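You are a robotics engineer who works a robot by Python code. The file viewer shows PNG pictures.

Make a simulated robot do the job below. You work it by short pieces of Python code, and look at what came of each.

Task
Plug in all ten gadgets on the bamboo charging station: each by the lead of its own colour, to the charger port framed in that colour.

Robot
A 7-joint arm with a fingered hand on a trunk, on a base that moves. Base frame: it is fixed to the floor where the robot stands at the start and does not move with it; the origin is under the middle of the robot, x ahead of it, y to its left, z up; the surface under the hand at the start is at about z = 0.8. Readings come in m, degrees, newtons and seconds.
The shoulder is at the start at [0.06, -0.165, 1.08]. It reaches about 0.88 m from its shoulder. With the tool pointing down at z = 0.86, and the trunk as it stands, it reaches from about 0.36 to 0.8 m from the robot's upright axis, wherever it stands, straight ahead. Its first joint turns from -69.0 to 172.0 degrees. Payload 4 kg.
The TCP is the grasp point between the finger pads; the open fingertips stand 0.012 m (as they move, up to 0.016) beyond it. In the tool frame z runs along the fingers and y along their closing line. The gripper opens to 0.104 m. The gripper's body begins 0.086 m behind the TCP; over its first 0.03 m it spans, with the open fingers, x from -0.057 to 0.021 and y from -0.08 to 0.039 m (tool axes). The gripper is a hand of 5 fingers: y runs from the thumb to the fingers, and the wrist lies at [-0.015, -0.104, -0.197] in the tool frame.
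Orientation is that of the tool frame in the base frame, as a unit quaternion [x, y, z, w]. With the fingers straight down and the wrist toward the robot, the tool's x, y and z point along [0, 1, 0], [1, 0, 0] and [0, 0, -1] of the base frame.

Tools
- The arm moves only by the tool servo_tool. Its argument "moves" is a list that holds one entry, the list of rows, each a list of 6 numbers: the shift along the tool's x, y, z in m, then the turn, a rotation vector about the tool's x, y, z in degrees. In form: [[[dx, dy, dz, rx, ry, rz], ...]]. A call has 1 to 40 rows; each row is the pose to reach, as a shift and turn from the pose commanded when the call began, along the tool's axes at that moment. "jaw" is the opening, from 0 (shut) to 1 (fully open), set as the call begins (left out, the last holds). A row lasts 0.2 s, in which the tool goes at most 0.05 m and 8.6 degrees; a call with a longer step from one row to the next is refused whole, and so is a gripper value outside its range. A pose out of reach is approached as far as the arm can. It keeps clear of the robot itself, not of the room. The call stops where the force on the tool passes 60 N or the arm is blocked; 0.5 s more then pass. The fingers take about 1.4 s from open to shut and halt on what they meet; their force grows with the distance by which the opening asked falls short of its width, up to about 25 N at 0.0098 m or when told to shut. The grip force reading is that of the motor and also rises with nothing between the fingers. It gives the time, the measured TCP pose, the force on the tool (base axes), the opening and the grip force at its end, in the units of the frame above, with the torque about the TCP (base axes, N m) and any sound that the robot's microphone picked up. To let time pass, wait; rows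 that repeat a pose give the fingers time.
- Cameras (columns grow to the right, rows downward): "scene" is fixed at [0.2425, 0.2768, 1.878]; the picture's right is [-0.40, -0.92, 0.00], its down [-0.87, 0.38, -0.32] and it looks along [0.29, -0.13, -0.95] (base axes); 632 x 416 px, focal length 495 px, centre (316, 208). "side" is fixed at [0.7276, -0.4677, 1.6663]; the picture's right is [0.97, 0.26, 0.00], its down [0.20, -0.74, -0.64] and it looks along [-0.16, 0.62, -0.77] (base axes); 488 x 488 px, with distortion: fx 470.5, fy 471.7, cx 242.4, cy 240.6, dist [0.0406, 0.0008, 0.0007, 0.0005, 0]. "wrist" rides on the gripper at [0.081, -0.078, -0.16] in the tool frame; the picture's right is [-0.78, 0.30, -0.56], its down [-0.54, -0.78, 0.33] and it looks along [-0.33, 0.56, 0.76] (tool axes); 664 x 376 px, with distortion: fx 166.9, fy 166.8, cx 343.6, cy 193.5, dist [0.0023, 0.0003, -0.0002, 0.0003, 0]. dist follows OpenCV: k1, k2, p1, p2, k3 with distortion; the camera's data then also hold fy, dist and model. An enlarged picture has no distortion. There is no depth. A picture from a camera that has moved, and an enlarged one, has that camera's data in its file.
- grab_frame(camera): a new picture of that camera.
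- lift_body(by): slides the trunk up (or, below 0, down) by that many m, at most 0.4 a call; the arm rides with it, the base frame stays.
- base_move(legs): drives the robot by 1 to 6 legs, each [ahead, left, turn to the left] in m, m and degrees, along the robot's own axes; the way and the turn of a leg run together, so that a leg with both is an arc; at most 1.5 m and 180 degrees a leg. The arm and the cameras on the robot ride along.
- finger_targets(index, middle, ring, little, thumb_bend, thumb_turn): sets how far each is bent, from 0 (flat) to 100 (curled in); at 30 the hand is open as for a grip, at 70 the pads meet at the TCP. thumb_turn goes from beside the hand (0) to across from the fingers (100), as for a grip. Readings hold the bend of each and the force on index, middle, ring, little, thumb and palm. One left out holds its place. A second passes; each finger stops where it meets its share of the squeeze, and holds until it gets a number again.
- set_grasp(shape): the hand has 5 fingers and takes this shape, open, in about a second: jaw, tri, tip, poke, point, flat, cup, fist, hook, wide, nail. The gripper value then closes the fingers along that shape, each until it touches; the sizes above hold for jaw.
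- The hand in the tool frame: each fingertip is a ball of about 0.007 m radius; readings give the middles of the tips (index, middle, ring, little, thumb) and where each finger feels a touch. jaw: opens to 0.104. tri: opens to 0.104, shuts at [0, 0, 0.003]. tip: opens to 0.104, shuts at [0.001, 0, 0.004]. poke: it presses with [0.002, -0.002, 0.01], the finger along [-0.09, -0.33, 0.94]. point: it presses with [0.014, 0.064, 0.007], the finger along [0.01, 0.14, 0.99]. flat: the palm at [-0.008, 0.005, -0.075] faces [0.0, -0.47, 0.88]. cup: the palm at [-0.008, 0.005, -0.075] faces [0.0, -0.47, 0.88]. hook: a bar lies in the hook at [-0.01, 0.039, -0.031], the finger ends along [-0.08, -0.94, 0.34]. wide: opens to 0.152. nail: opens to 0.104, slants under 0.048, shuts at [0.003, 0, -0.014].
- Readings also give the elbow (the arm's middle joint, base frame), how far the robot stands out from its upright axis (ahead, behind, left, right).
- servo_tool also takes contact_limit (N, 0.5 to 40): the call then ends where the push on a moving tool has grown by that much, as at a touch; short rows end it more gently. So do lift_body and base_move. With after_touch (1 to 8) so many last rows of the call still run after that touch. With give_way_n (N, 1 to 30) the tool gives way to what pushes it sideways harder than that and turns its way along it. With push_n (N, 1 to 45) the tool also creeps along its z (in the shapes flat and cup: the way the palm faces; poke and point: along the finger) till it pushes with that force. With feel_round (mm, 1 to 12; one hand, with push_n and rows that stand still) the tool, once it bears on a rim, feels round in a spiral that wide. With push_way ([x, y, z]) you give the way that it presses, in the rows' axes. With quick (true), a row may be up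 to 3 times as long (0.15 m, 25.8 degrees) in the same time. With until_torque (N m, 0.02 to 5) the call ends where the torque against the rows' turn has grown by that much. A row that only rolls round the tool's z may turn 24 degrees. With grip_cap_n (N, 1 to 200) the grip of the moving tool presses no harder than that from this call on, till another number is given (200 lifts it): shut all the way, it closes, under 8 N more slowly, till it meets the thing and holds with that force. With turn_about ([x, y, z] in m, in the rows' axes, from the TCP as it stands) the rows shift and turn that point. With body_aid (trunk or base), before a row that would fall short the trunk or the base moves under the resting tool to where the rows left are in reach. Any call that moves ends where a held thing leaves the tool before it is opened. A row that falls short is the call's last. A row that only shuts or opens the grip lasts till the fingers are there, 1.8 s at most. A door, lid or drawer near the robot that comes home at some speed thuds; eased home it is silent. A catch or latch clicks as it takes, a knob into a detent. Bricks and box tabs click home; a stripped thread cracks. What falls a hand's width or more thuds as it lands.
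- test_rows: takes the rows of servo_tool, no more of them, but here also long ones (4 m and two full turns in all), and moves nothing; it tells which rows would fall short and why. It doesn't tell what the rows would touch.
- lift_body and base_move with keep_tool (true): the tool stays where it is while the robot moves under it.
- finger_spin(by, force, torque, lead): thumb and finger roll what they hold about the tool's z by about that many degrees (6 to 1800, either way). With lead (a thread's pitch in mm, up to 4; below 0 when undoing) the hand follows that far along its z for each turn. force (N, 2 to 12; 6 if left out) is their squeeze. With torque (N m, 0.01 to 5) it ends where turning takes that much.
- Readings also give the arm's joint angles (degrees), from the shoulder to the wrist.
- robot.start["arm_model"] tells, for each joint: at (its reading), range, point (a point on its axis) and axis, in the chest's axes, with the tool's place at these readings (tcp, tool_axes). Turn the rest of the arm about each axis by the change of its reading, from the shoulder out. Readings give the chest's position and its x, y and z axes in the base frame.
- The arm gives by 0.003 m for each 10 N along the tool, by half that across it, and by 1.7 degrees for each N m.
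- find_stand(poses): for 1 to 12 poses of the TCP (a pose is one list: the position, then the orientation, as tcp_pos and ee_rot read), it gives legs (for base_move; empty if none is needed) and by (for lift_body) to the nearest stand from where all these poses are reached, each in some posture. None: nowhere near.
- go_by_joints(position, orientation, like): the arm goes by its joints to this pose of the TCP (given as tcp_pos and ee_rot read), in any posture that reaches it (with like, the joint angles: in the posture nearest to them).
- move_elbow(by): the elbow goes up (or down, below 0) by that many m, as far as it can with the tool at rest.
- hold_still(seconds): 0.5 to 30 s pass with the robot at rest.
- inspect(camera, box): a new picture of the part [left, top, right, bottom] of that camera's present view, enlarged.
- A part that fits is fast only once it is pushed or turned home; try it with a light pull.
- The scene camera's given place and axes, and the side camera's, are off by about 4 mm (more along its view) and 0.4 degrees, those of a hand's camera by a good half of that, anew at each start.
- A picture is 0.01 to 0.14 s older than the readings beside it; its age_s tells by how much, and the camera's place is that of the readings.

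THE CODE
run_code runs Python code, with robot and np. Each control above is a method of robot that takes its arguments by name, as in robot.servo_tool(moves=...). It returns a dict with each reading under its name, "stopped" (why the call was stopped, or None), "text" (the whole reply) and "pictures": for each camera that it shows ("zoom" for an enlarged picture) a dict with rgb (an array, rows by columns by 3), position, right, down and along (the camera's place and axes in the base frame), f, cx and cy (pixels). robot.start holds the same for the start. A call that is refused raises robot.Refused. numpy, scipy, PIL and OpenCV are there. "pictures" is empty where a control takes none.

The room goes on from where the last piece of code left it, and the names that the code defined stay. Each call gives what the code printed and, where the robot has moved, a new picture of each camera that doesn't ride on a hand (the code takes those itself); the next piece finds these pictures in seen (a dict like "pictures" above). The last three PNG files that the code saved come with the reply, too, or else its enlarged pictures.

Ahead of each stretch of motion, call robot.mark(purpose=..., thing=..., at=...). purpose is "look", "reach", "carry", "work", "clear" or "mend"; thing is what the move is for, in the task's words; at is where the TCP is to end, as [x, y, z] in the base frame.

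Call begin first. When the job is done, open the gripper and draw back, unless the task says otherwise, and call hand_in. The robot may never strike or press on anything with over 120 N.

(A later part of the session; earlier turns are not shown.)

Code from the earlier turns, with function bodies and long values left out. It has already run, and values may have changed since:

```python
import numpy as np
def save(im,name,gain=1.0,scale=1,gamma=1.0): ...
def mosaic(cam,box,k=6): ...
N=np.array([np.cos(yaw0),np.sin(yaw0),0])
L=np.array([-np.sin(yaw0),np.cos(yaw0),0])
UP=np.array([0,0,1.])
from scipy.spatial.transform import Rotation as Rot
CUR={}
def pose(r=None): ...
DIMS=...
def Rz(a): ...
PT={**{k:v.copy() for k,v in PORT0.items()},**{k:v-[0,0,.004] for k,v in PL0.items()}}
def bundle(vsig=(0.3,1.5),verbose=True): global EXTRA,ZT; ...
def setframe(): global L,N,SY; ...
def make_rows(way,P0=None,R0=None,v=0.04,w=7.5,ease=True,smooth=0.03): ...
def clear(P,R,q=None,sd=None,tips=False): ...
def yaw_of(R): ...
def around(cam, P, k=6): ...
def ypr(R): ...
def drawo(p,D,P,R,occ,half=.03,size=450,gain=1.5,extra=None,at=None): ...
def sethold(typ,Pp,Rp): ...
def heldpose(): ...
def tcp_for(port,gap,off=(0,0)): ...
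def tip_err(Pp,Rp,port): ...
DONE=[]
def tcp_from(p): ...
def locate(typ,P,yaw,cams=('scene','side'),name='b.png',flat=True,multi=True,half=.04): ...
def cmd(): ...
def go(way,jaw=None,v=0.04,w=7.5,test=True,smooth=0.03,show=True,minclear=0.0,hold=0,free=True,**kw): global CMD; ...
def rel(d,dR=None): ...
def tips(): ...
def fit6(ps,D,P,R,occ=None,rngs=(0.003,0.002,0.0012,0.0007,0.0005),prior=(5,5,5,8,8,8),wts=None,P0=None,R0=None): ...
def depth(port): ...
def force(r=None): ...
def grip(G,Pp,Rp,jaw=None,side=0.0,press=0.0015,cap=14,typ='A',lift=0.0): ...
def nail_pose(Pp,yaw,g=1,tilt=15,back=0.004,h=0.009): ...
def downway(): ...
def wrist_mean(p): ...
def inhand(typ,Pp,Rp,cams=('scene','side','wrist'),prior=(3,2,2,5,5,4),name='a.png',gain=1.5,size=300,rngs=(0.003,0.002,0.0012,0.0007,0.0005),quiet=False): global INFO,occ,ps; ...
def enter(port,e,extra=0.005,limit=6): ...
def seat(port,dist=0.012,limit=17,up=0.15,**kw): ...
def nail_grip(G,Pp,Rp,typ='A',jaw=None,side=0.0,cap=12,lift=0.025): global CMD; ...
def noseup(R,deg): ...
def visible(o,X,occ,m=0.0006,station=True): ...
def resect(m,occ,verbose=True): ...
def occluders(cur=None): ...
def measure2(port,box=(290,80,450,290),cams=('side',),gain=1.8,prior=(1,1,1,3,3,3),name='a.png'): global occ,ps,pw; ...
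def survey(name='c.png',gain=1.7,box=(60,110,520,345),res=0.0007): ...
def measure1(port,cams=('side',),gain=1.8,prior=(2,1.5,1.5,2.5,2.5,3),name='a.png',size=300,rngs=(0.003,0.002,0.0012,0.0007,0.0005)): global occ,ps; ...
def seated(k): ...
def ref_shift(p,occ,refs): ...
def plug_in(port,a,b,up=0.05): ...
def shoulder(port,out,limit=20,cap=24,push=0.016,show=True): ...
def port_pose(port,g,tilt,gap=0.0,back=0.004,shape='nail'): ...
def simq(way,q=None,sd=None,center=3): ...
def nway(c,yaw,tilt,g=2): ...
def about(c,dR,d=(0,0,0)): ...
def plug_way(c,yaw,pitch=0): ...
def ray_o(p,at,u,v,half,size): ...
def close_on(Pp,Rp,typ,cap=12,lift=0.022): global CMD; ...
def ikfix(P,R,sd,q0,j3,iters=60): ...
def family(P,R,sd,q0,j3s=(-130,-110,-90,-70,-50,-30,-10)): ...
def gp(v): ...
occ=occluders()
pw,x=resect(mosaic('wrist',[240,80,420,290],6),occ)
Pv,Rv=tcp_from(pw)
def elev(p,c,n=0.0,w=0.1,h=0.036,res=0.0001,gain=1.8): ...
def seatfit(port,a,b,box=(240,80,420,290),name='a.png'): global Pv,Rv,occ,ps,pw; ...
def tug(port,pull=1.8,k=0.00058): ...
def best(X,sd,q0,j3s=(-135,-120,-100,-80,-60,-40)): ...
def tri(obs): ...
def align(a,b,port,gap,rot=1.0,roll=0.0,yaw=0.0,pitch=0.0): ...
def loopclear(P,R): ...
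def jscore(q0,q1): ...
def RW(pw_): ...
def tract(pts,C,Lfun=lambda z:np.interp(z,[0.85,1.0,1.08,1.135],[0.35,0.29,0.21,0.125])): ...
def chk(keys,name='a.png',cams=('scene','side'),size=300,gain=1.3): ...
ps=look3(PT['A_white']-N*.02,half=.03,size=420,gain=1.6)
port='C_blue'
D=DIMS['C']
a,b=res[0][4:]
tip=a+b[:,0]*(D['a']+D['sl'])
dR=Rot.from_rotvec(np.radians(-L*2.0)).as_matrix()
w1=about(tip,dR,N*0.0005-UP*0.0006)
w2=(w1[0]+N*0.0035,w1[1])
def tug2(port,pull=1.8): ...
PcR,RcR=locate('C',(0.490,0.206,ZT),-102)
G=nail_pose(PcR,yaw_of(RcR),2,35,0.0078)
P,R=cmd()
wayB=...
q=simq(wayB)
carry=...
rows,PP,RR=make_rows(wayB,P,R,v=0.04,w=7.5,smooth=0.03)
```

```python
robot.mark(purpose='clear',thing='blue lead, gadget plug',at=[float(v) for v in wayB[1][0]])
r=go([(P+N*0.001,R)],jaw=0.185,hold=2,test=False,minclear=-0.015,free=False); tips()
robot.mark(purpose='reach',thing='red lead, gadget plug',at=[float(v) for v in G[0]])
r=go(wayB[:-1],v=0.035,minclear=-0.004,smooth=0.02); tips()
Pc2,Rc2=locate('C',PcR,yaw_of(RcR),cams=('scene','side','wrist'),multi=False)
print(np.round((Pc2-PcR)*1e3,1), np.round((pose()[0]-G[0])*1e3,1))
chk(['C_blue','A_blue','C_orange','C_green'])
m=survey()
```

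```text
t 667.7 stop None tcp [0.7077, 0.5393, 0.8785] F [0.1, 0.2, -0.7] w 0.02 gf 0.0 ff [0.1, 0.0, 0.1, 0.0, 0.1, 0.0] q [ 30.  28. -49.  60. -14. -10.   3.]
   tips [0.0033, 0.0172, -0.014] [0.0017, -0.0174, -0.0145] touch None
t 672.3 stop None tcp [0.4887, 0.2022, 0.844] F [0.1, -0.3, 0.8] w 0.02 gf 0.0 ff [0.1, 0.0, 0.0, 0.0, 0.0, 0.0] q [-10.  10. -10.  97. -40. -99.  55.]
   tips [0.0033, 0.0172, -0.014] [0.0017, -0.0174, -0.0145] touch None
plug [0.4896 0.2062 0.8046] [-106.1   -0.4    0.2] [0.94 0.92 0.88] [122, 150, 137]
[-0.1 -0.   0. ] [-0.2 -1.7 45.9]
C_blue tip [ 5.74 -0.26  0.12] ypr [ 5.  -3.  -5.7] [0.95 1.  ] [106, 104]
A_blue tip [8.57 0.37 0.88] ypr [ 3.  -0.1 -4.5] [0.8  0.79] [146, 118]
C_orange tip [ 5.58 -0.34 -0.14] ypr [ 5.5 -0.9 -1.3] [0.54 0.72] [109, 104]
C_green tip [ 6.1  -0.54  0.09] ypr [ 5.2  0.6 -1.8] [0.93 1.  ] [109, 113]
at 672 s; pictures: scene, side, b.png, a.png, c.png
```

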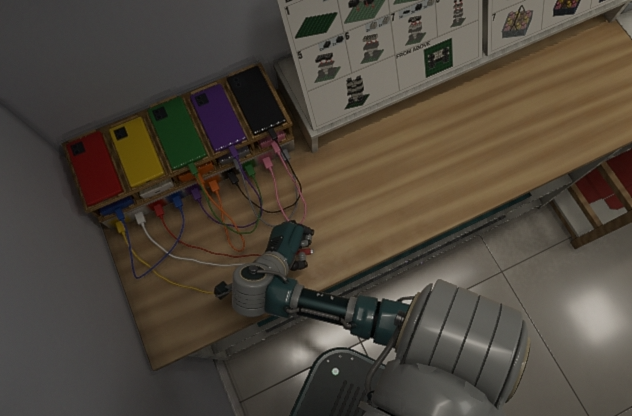

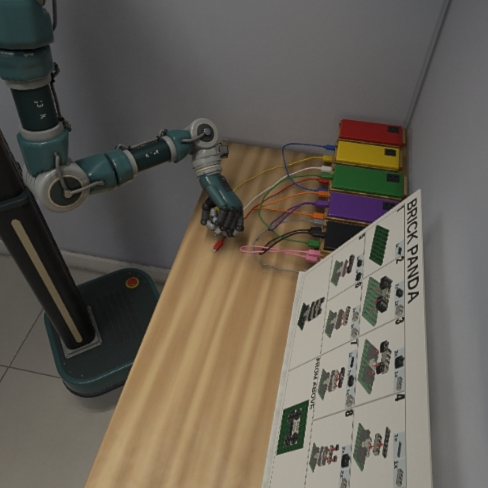

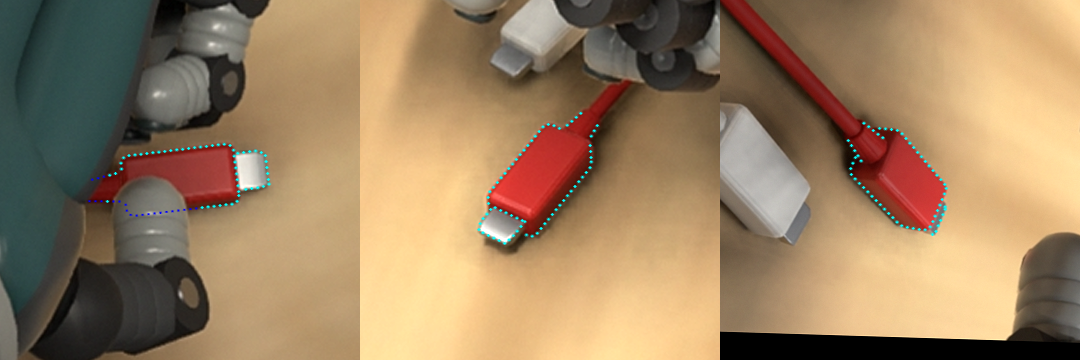

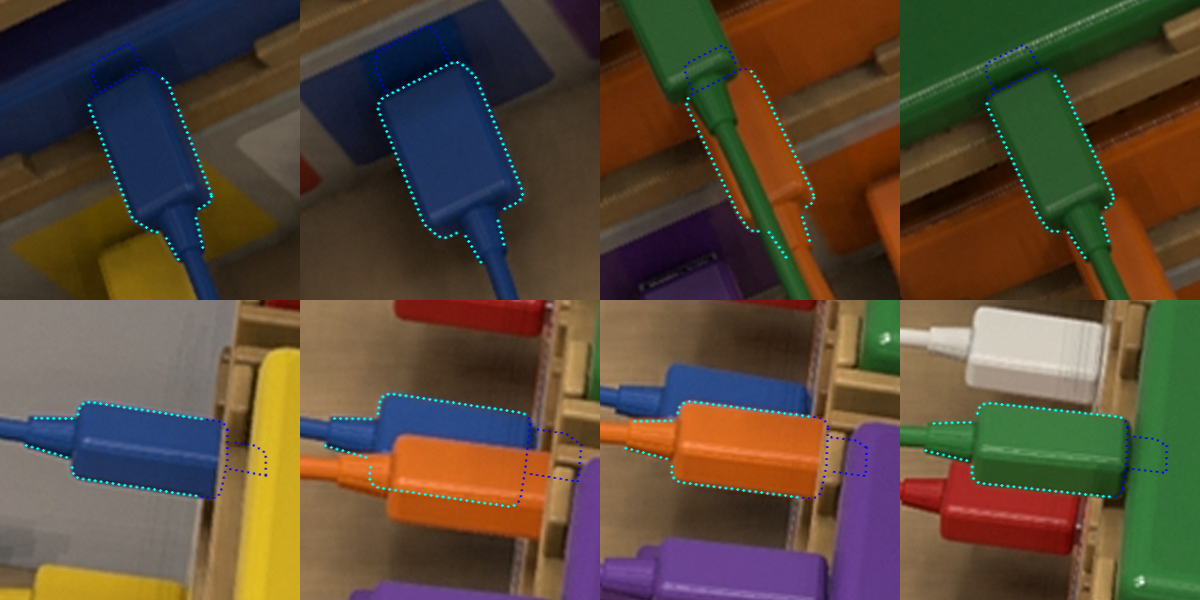

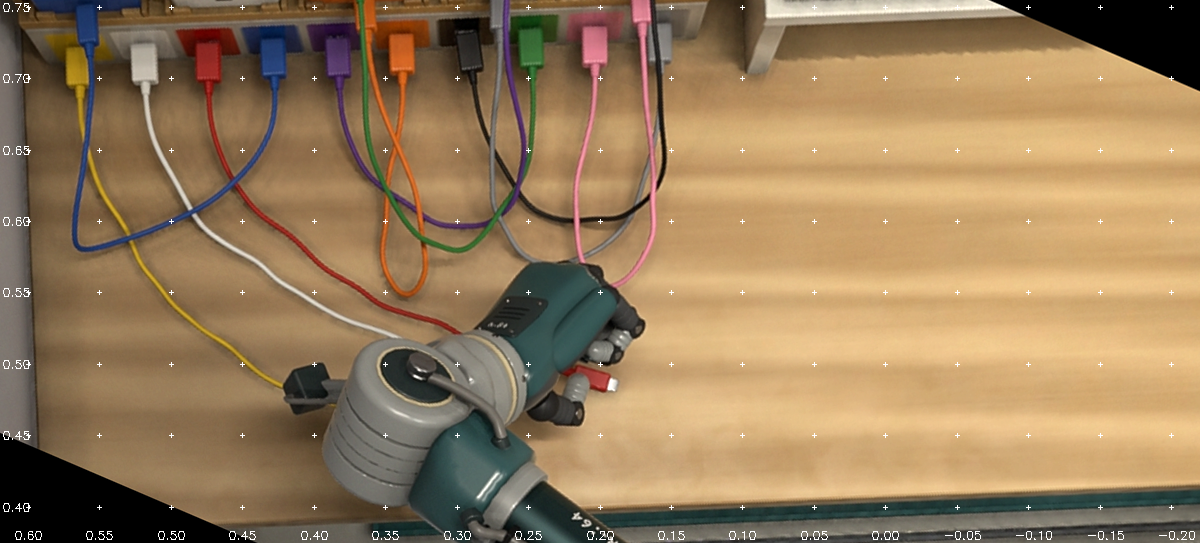

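```python
r=go([(G[0]+UP*0.014,G[1])],v=0.012,minclear=-0.004); tips()
nail_grip(G,Pc2,Rz(yaw_of(Rc2)),'C',cap=12,lift=0.025)
a,b=inhand('C',*heldpose())
```

```text
t 673.6 stop None tcp [0.4883, 0.2044, 0.8116] F [-0.3, 0.4, 0.0] w 0.02 gf 0.0 ff [0.0, 0.1, 0.1, 0.1, 0.1, 0.0] q [ -9.   9. -11.  90. -39. -95.  59.]
   tips [0.0033, 0.0172, -0.014] [0.0017, -0.0174, -0.0145] touch None
t 675.5 stop stopped in row 6: the force on the tool changed by as much as was asked; the commanded pose now lies on the row's line, as far along as the tool got tcp [0.4904, 0.2038, 0.7982] F [1.0, 0.0, 1.9] w 0.02 gf 0.1 ff [1.0, 0.1, 0.0, 0.0, 1.2, 0.0] q [ -8.  12. -14.  87. -37. -95.  63.]
   off [ 1.5 -0.1  0.1]
   z 0.1 [-0.2, 0.3, 1.5] [0.8, 0.0, 0.1, 0.1, 1.1, 0.1]
t 677.2 stop None tcp [0.4899, 0.204, 0.7985] F [-0.1, -1.1, 4.2] w 0.0113 gf 12.4 ff [10.8, 0.1, 0.1, 0.0, 7.7, 0.0] q [ -8.  12. -14.  87. -37. -95.  63.]
   tips [0.004, 0.0108, -0.0141] [0.0033, -0.0131, -0.0162] touch [[0.0028, 0.0076, -0.0103], [0.0007, -0.0071, -0.0116]]
t 678.7 stop None tcp [0.4895, 0.2024, 0.8225] F [0.1, -0.2, -0.4] w 0.0092 gf 5.3 ff [5.0, 0.0, 0.0, 0.1, 4.9, 0.1] q [ -9.  12. -14.  92. -37. -98.  60.]
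   tips [0.004, 0.0108, -0.0141] [0.0033, -0.0131, -0.0162] touch [[0.0017, 0.0065, -0.0124], [0.0014, -0.0067, -0.0119]]
held [0.4894 0.2069 0.829 ] [-107.6   -0.3   -1.8] good [0.89 0.95 0.94] [87, 94, 48] sd [0.09 0.09 0.16 1.72 0.61 0.48] sh [-0.75 -0.27  0.22] moved [-2.2 -0.1 -0. ]
at 679 s; pictures: scene, side, a.png
```

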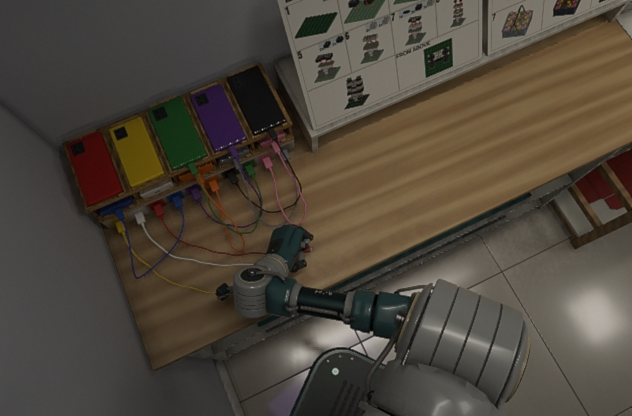

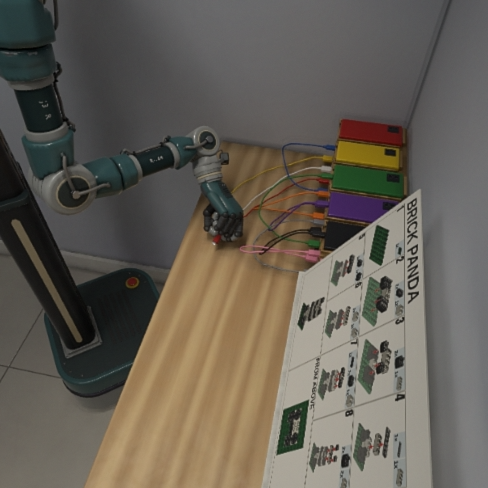

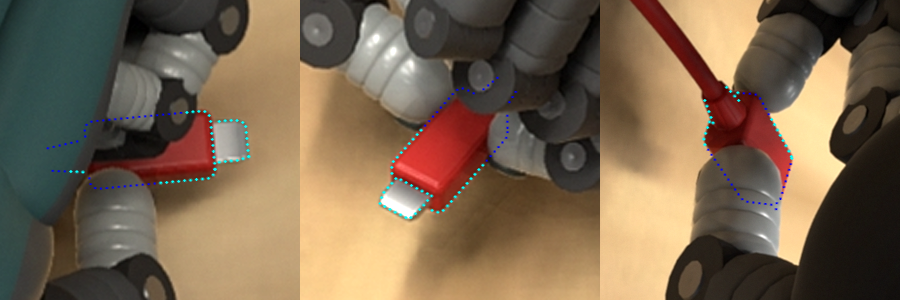

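```python
sethold('C',a,b); port='C_red'
robot.mark(purpose='carry',thing='red lead, gadget plug',at=[float(v) for v in tcp_for(port,0.018)[0]])
way=[plug_way((.472,.26,.88),-88),plug_way((.47,.36,.925),-56),plug_way((.505,.46,.955),-24),plug_way((.58,.522,.96),-3),plug_way((.635,.535,.946),2),tcp_for(port,0.018)]
r=go(way,v=0.025,jaw=0.0,grip_cap_n=22); tips()
a,b=measure2(port,box=(240,80,420,374))
m=survey()
```

```text
t 683.6 stop None tcp [0.6808, 0.5395, 0.9346] F [-1.2, 0.1, 0.0] w 0.008 gf 9.9 ff [8.7, 0.0, 0.0, 0.0, 8.9, 0.1] q [ 35.  34. -51.  76.  27. -32. -21.]
   tips [0.0038, 0.0102, -0.0144] [0.0032, -0.0135, -0.0149] touch [[0.0016, 0.0047, -0.0118], [0.002, -0.0075, -0.0122]]
resect [ 0.41  0.83 -0.76  1.21  2.69 -1.99] edges 150 good 0.85 ports 2
read [-18.39  -0.11  -1.09] pred [-18.02   0.41  -1.59] fit [-16.71   0.21  -1.34] [ 1.9  2.9 -1.9] [0.88 0.68] [51, 94]
at 684 s; pictures: scene, side, a.png, c.png
```

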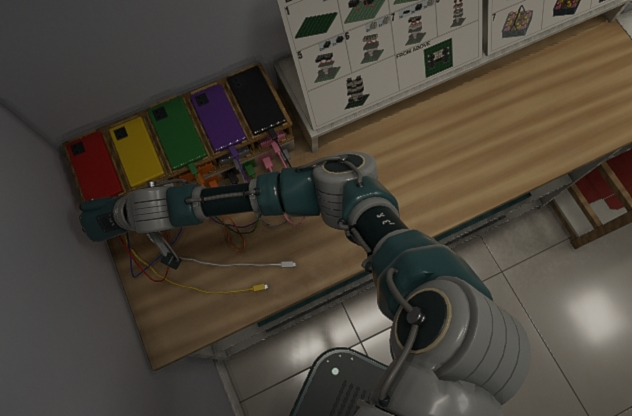

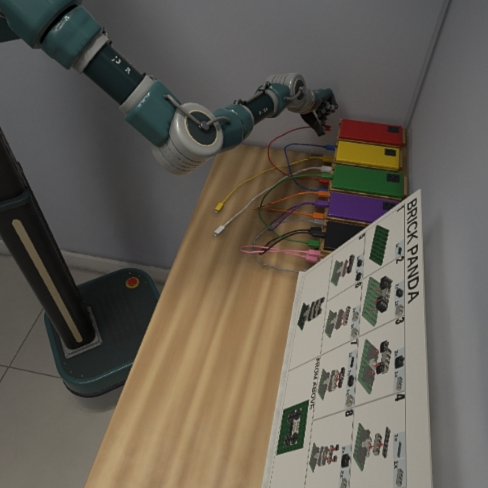

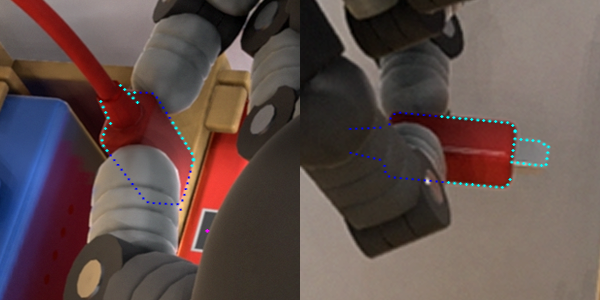

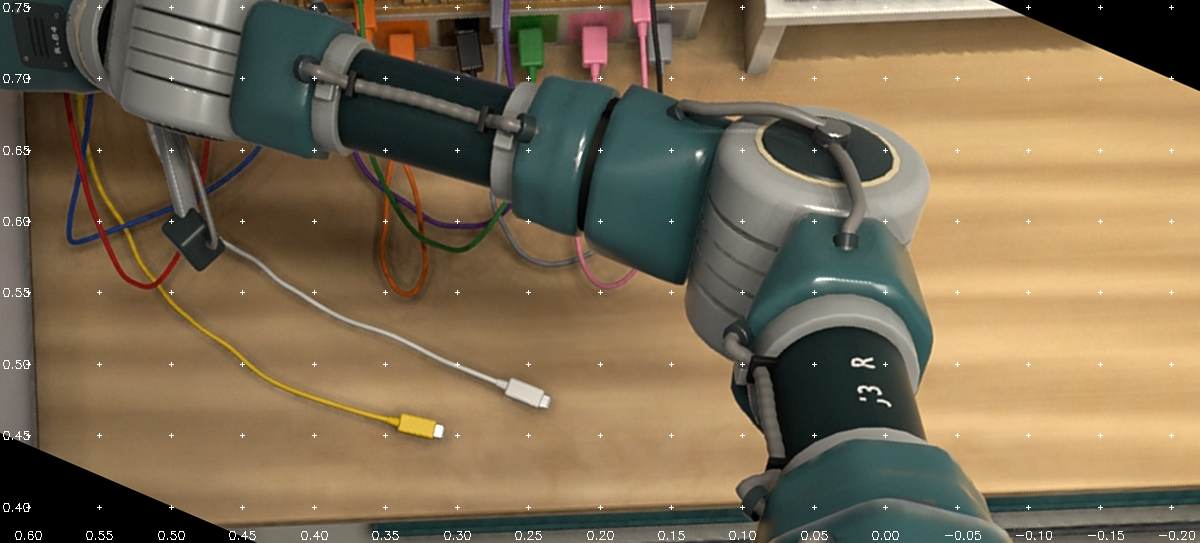

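```python
robot.mark(purpose='work',thing='red lead, gadget plug into the red gadget',at=[float(v) for v in tcp_for(port,-0.007)[0]])
r=go([align(a,b,port,0.004,rot=0.95,roll=0,yaw=2.5,pitch=-0.7)],v=0.005,test=False,minclear=-0.004,hold=1); tips()
a,b=measure2(port,box=(240,80,420,374))
save(np.hstack([drawo(p,DIMS['C'],a,b,occ,half=.018,size=500,gain=2.2,at=PT[port]-N*.008,extra=[PT[port]]) for p in ps]),'b.png')
```

```text
t 684.8 stop None tcp [0.6944, 0.5395, 0.9371] F [-0.2, -0.4, 0.1] w 0.008 gf 9.8 ff [8.7, 0.1, 0.1, 0.0, 8.7, 0.1] q [ 40.  37. -57.  72.  44. -27. -31.]
   tips [0.0038, 0.0102, -0.0144] [0.0032, -0.0135, -0.0149] touch [[0.0015, 0.0046, -0.0105], [0.0019, -0.0079, -0.012]]
resect [-1.48  0.36 -0.39  0.28  3.19 -1.26] edges 125 good 0.85 ports 2
read [-3.04 -0.08  0.61] pred [-3.28  0.65  0.39] fit [-3.4   0.47  1.05] [ 4.4  0.7 -1.5] [0.9  0.76] [52, 92]
at 685 s; pictures: scene, side, a.png, b.png
```

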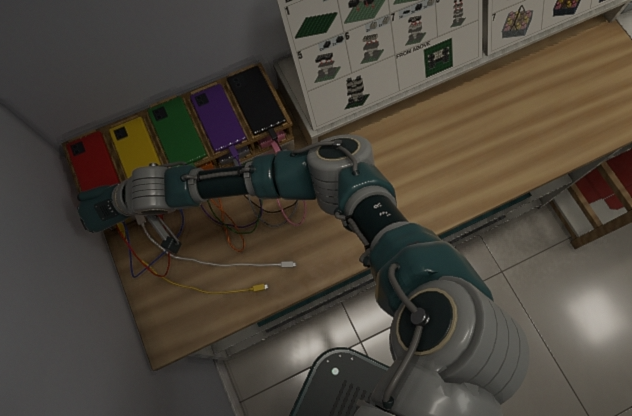

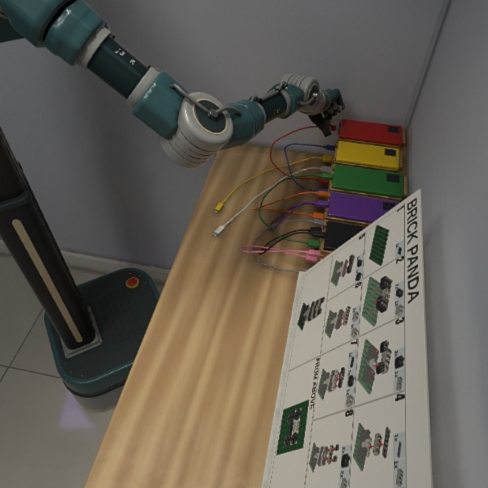

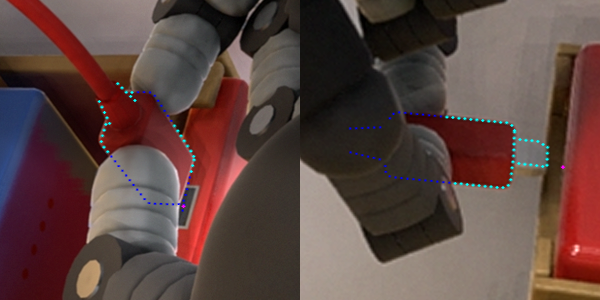

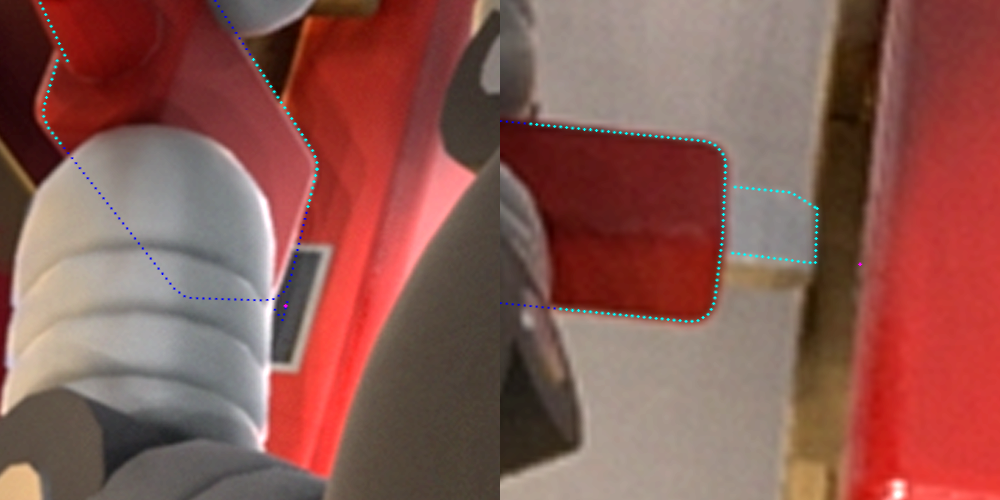

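```python
d=enter(port,[-3.4,0.5,0.85],extra=0.0052,limit=6); tips()
a,b=seatfit(port,*heldpose(),box=(240,80,420,374))
```

```text
t 686.6 stop None tcp [0.7004, 0.5392, 0.9362] F [-4.7, -2.4, 1.3] w 0.008 gf 21.8 ff [18.2, 0.0, 0.1, 0.1, 19.3, 0.0] q [ 42.  37. -58.  70.  47. -26. -33.]
   depth [ 2.83 -0.84  0.36] F [-4.8 -2.2  1.3]
   tips [0.0038, 0.0102, -0.0144] [0.0038, -0.0128, -0.0152] touch [[0.0022, 0.0051, -0.0093], [0.0016, -0.0078, -0.0102]]
resect [-0.94  1.01  0.46 -1.08  3.88 -0.92] edges 118 good 0.86 ports 2
[ 2.35 -0.47  0.63] [ 3.4  0.5 -1.5] [0.89 0.96] [47, 69]
[[ -7.8  10.8   5.3]
 [ -7.1 -12.1   3.8]]
at 687 s; pictures: scene, side, a.png
```

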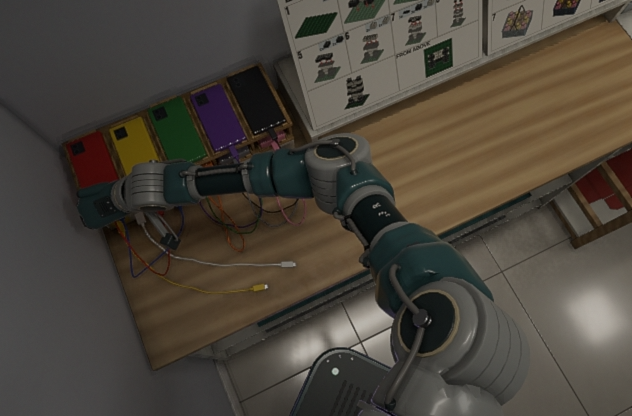

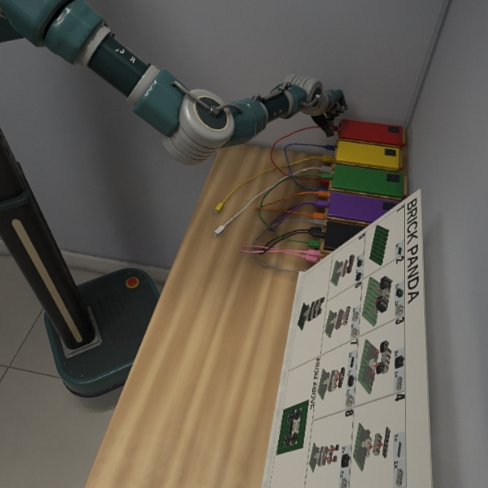

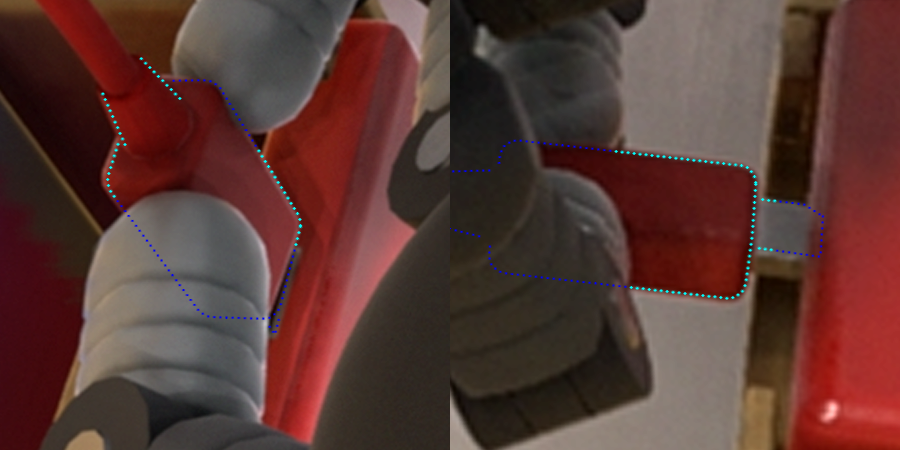

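```python
ok=seat(port,dist=0.0115,limit=12,up=0.08,jaw=0,grip_cap_n=200); print(ok)
```

```text
t 689.3 stop stopped in row 10: the force on the tool changed by as much as was asked; the commanded pose now lies on the row's line, as far along as the tool got tcp [0.7057, 0.5399, 0.9377] F [-7.3, -1.4, 0.6] w 0.0079 gf 25.8 ff [22.3, 0.0, 0.0, 0.0, 23.3, 0.0] q [ 42.  36. -58.  68.  49. -26. -35.]
   depth [ 8.15 -0.32  1.86] F [-7.4 -1.1  0.6]
   tips [0.0032, 0.0101, -0.0139] [0.0036, -0.0125, -0.0159] touch [[0.0025, 0.0063, -0.0126], [0.0028, -0.0068, -0.0128]]
False
at 689 s; pictures: scene, side
```

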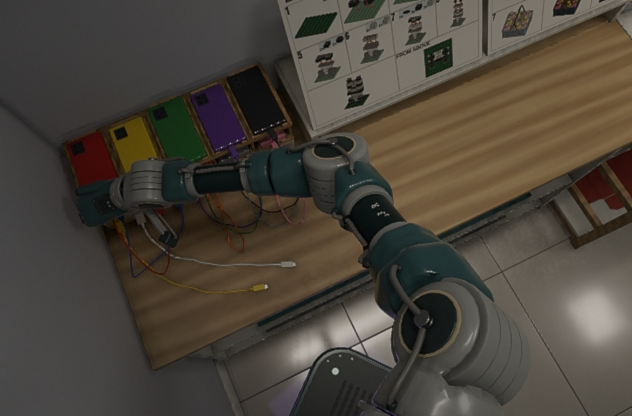

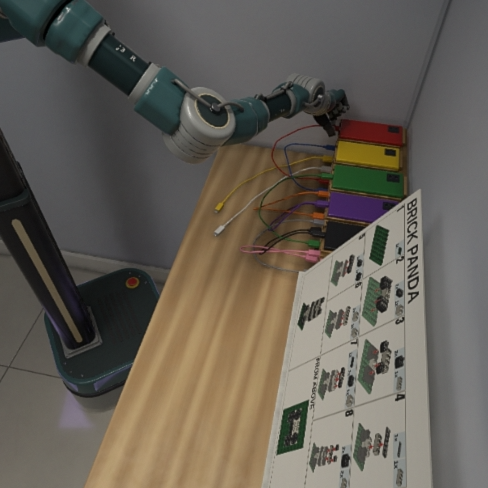

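```python
def multifit(port,dep,box,name='a.png'):
    global pw,occ,ps,Pv,Rv
    D=DIMS[port[0]]; occ=occluders(); pw,x=resect(mosaic('wrist',list(box),6),occ); ps=[pw,around('side',PT[port]-N*.02)]; Pv,Rv=tcp_from(pw); res=[]
    for yw in (-2,2.3,6):
        for pt in (-4,0,4):
            for dd in (-0.001,0.001):
                Rp_=Rz(yw)@Rot.from_euler('y',-pt,degrees=True).as_matrix()
                c=PT[port]+N*(dep+dd)+UP*0.0004-Rp_[:,0]*(D['a']+D['sl'])
                a_,b_,info=fit6(ps,D,c,Rp_,occ,rngs=(0.0012,0.0007,0.0005),prior=(2,1,1,4,4,4))
                res.append((float(info['good'].mean()),tip_err(a_,b_,port),ypr(b_),info['good'],a_,b_))
    res.sort(key=lambda t:-t[0])
    for t in res[:4]: print(round(t[0],2),t[1],t[2],t[3])
    a,b=res[0][4:]
    print(np.round((np.array(CUR['fingertips'])[[0,4]]@Rv.T+Pv-a)@b*1e3,1))
    save(np.hstack([drawo(p,D,a,b,occ,half=.022,size=450,gain=1.8,at=PT[port]-N*.012) for p in ps]),name)
    return a,b
a,b=multifit(port,0.005,(240,80,420,374))
```

```text
resect [-1.02  1.16 -0.33  0.51  2.5  -1.77] edges 111 good 0.83 ports 2
0.95 [ 4.62 -0.17  0.43] [ 1.9 -2.7 -2.4] [0.96 0.94]
0.95 [ 4.63 -0.24  0.45] [ 1.6 -2.6 -2.8] [0.98 0.92]
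0.94 [ 4.56 -0.08  0.37] [ 2.2 -3.  -2.5] [0.94 0.94]
0.94 [ 7.13 -0.18  0.55] [-3.2  2.  -1.9] [0.96 0.91]
[[ -5.5  10.3   4.9]
 [ -5.1 -12.4   3.9]]
at 689 s; pictures: a.png
```

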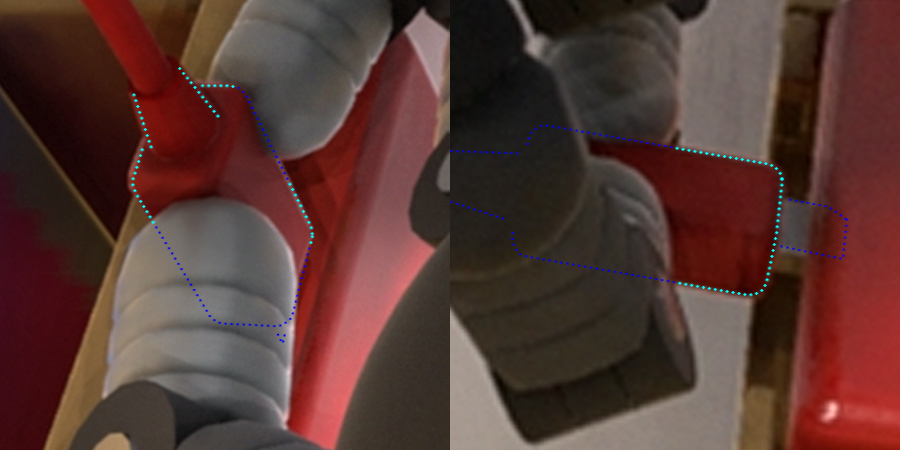

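```python
tip=a+b[:,0]*(D['a']+D['sl'])
dR=Rot.from_rotvec(np.radians(-L*2.8+UP*0.8+N*1.2)).as_matrix()
w1=about(tip,dR,N*0.0006-UP*0.0002); w2=(w1[0]+N*0.0065,w1[1])
r=go([w1,w2],v=0.0011,w=1.2,smooth=0,contact_limit=8.5,test=False,minclear=-0.012,free=False); print(depth(port),force()); tips()
```

```text
t 691.8 stop None tcp [0.7085, 0.5413, 0.9374] F [-11.4, -1.5, 0.5] w 0.0079 gf 25.0 ff [23.3, 0.1, 0.0, 0.0, 24.6, 0.1] q [ 42.  37. -58.  68.  48. -23. -36.]
  HEARD snap
[10.74  1.04  2.24] [-11.5  -1.    0.5]
   tips [0.0044, 0.0106, -0.0144] [0.0036, -0.0125, -0.0159] touch [[0.0029, 0.0069, -0.0124], [0.0033, -0.0072, -0.012]]
at 692 s; pictures: scene, side
```

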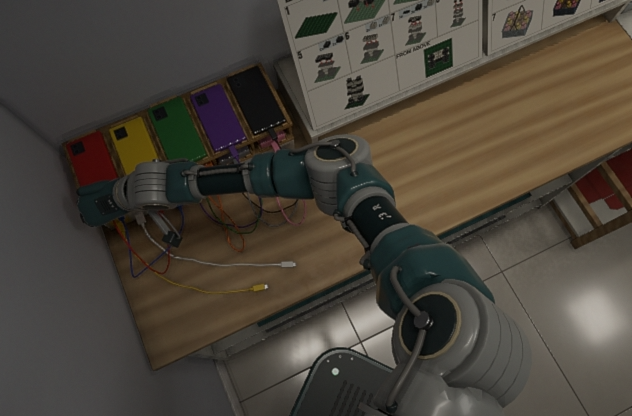

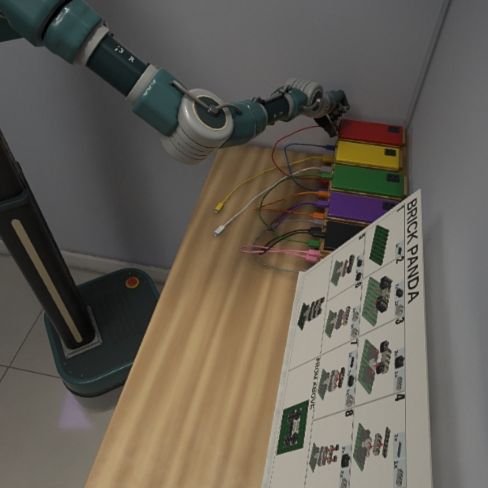

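```python
print(tug2(port)); tips()
PcW,RcW=locate('C',(0.480,0.253,ZT),-112)
PcY,RcY=locate('C',(0.456,0.328,ZT),-103,name='a.png')
m=survey()
```

```text
t 693.0 stop None tcp [0.7067, 0.5409, 0.9364] F [-2.0, 0.1, -0.5] w 0.0073 gf 24.8 ff [22.3, 0.1, 0.0, 0.0, 22.3, 0.0] q [ 40.  37. -57.  69.  45. -23. -34.]
   eased [-2.   0.2 -0.5] [-1.8 -0.3 -1. ]
t 694.3 stop None tcp [0.7045, 0.5393, 0.9364] F [1.9, -1.4, -1.6] w 0.0067 gf 25.0 ff [21.5, 0.0, 0.1, 0.0, 22.6, 0.1] q [ 40.  37. -56.  70.  44. -24. -33.]
   pull [ 1.8 -1.5 -1.6] [-4.1 -1.8 -1. ]
None
   tips [0.0044, 0.0106, -0.0144] [0.0015, -0.0126, -0.0154] touch [[0.0016, 0.0059, -0.0117], [0.0004, -0.0075, -0.0132]]
plug [0.4795 0.2529 0.8049] [-112.4   -1.3    0.3] [0.55 0.49] [166, 152]
plug [0.4564 0.3278 0.8049] [-103.1   -2.1    0.3] [0.83 0.77] [168, 146]
at 694 s; pictures: scene, side, b.png, a.png, c.png
```

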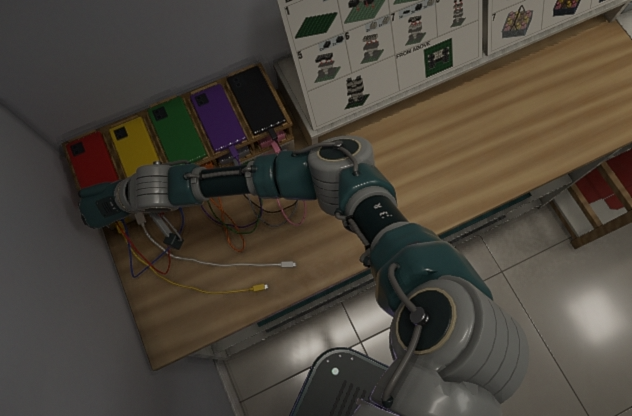

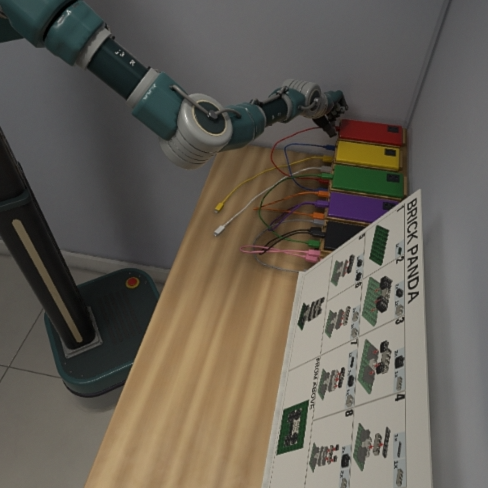

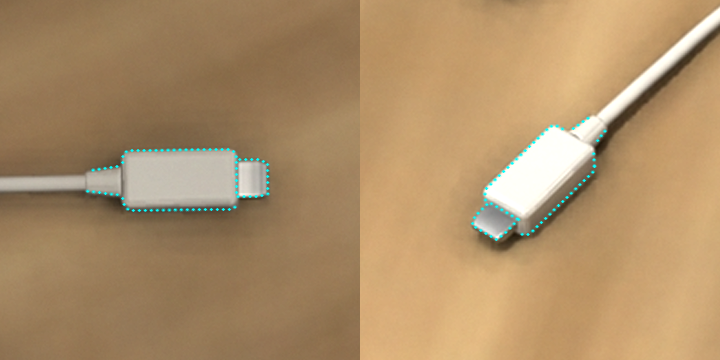

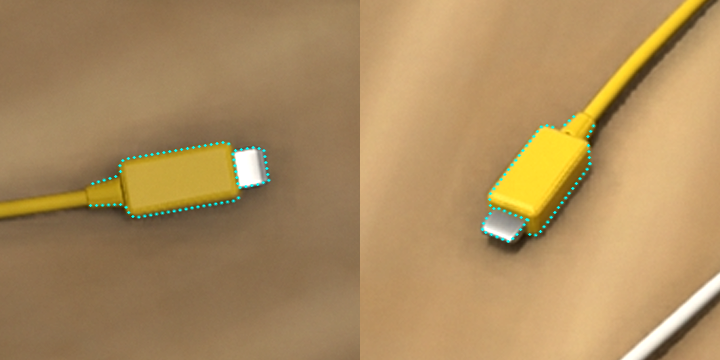

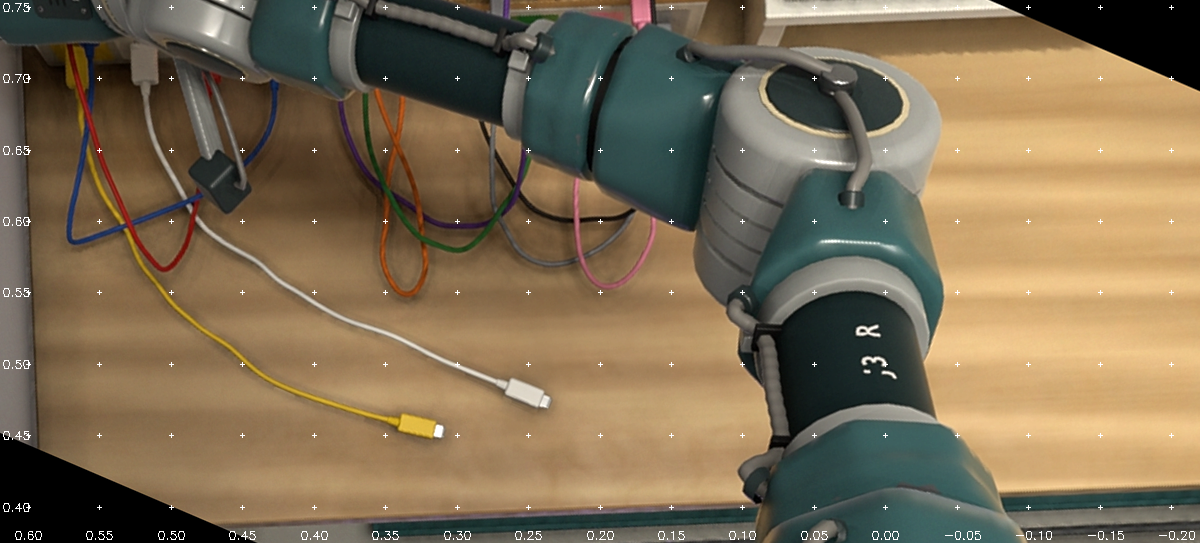

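```python
G=nail_pose(PcW,yaw_of(RcW),2,51.5,0.0078)
P,R=cmd(); Rel=(P+N*0.0008-L*0.0005-UP*0.0006,R)
wayB=[(P-N*0.008+UP*0.008,R),(P-N*0.03+UP*0.03,R),(P-N*0.085+UP*0.05-L*0.03,Rz(-15)@R),nway((.51,.42,.975),-58,42,2),nway((.482,.30,0.92),-102,50,2),(G[0]+UP*0.045,G[1]),(G[0]+UP*0.014,G[1])]
q=simq(wayB)
t=go(wayB,v=0.04,test='only',minclear=-0.01)
carry=[nway((.48,.255,.83),-112,51.5),nway((.46,.30,.88),-90,51.5),nway((.465,.37,.92),-56,51.5),nway((.51,.43,.935),-24,51.5),nway((.58,.45,.92),-3,51.5),nway((.635,.447,.89),2,51.5),nway((.672,.447,.886),2.3,51.5),nway((.699,.448,.886),2.3,51.5)]
q2=simq(carry,q)
rows,PP,RR=make_rows(wayB,P,R,v=0.04,w=7.5,smooth=0.03)
print([float(round(loopclear(p,r_),3)) for p,r_ in zip(PP,RR)])
```

```text
5 [0.59 0.48 0.98] [ 17.  29. -39. 105. -10. -69.  10.] 0.0
   11 [0.51 0.39 0.96] [   8.   11.  -35.  101.  -42. -103.   27.] 0.0
   17 [0.48 0.27 0.89] [   2.   -3.  -11.   84.  -59. -110.   42.] 0.0
   20 [0.48 0.25 0.82] [   5.   -6.   -3.   68.  -59. -102.   53.] 0.0
  worst (0.021, 'table', 'thb1', 20)
(0.02079036268008095, 'table', 'thb1') 21 every row is in reach

   5 [0.47 0.32 0.89] [ -8.  -5. -20.  94. -67. -90.  28.] 0.0
   11 [0.51 0.41 0.92] [ -7.  11. -29. 105. -49. -65.   6.] 0.0
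   17 [0.67 0.45 0.88] [ 13.  33. -36.  80. -12. -23.  -9.] 0.0
   19 [0.71 0.45 0.88] [ 19.  34. -39.  72.  -8. -18. -10.] 0.0
  worst (-0.0, 'station', 'lit1', 19)
[0.1, 0.109, 0.109, 0.109, 0.106, 0.099, 0.097, 0.096, 0.097, 0.096, 0.089, 0.08, 0.072, 0.066, 0.061, 0.057, 0.05, 0.029, 0.004, -0.021, -0.032]
at 694 s; pictures: scene, side
```

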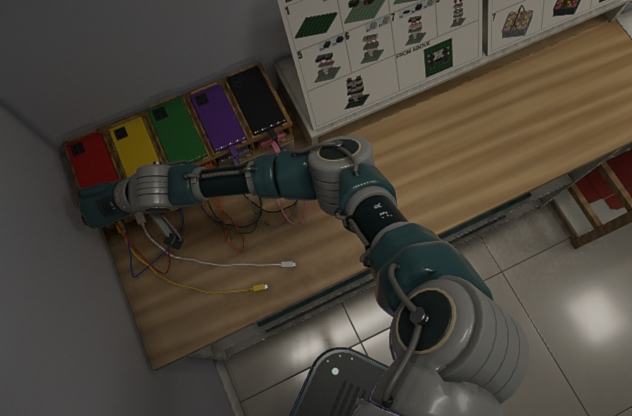

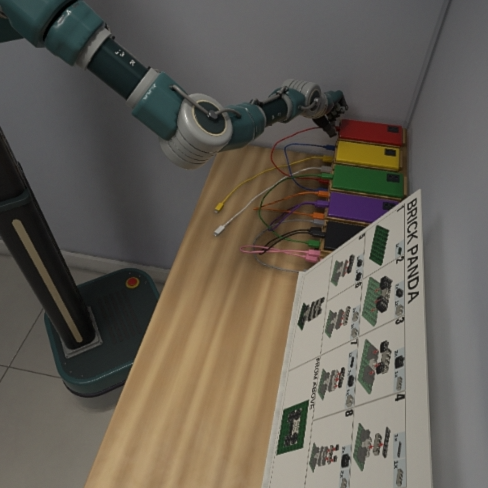

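```python
robot.mark(purpose='clear',thing='red lead, gadget plug',at=[float(v) for v in wayB[1][0]])
r=go([Rel],jaw=0.185,hold=2,test=False,minclear=-0.015,free=False); tips()
robot.mark(purpose='reach',thing='white lead, gadget plug',at=[float(v) for v in G[0]])
r=go(wayB[:-1],v=0.035,minclear=-0.004,smooth=0.02); tips()
Pc2,Rc2=locate('C',PcW,yaw_of(RcW),cams=('scene','side','wrist'),multi=False)
print(np.round((Pc2-PcW)*1e3,1), np.round((pose()[0]-G[0])*1e3,1))
chk(['C_red','C_blue','A_red','A_white'])
m=survey()
```

```text
t 696.0 stop None tcp [0.7045, 0.5392, 0.9367] F [-0.7, 0.2, -0.7] w 0.0202 gf 0.1 ff [0.0, 0.0, 0.0, 0.1, 0.1, 0.0] q [ 40.  37. -57.  70.  44. -24. -33.]
   tips [0.0032, 0.0172, -0.0136] [0.0018, -0.0174, -0.0146] touch None
t 701.2 stop None tcp [0.4779, 0.2501, 0.8443] F [-0.9, -0.7, 0.4] w 0.0201 gf 0.1 ff [0.1, 0.0, 0.0, 0.1, 0.0, 0.1] q [   4.    2.  -13.   76.  -50. -111.   53.]
   tips [0.0032, 0.0172, -0.0136] [0.0018, -0.0174, -0.0146] touch None
plug [0.4795 0.253  0.8046] [-112.3   -0.3   -0.6] [0.68 0.57 0.25] [137, 152, 104]
[-0.   0.1 -0.3] [ 0.4  2.  42.8]
C_red tip [5.84 0.43 0.17] ypr [ 4.9 -0.1 -6.6] [0.7  0.96] [103, 112]
C_blue tip [ 5.75 -0.26  0.12] ypr [ 4.9 -2.9 -5.8] [0.93 1.  ] [105, 104]
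A_red tip [8.52 0.15 0.37] ypr [0.4 2.6 2.7] [0.88 0.89] [147, 120]
A_white tip [8.84 0.25 0.17] ypr [ 2.1 -0.1  1.4] [0.5 1. ] [146, 119]
at 701 s; pictures: scene, side, b.png, a.png, c.png
```

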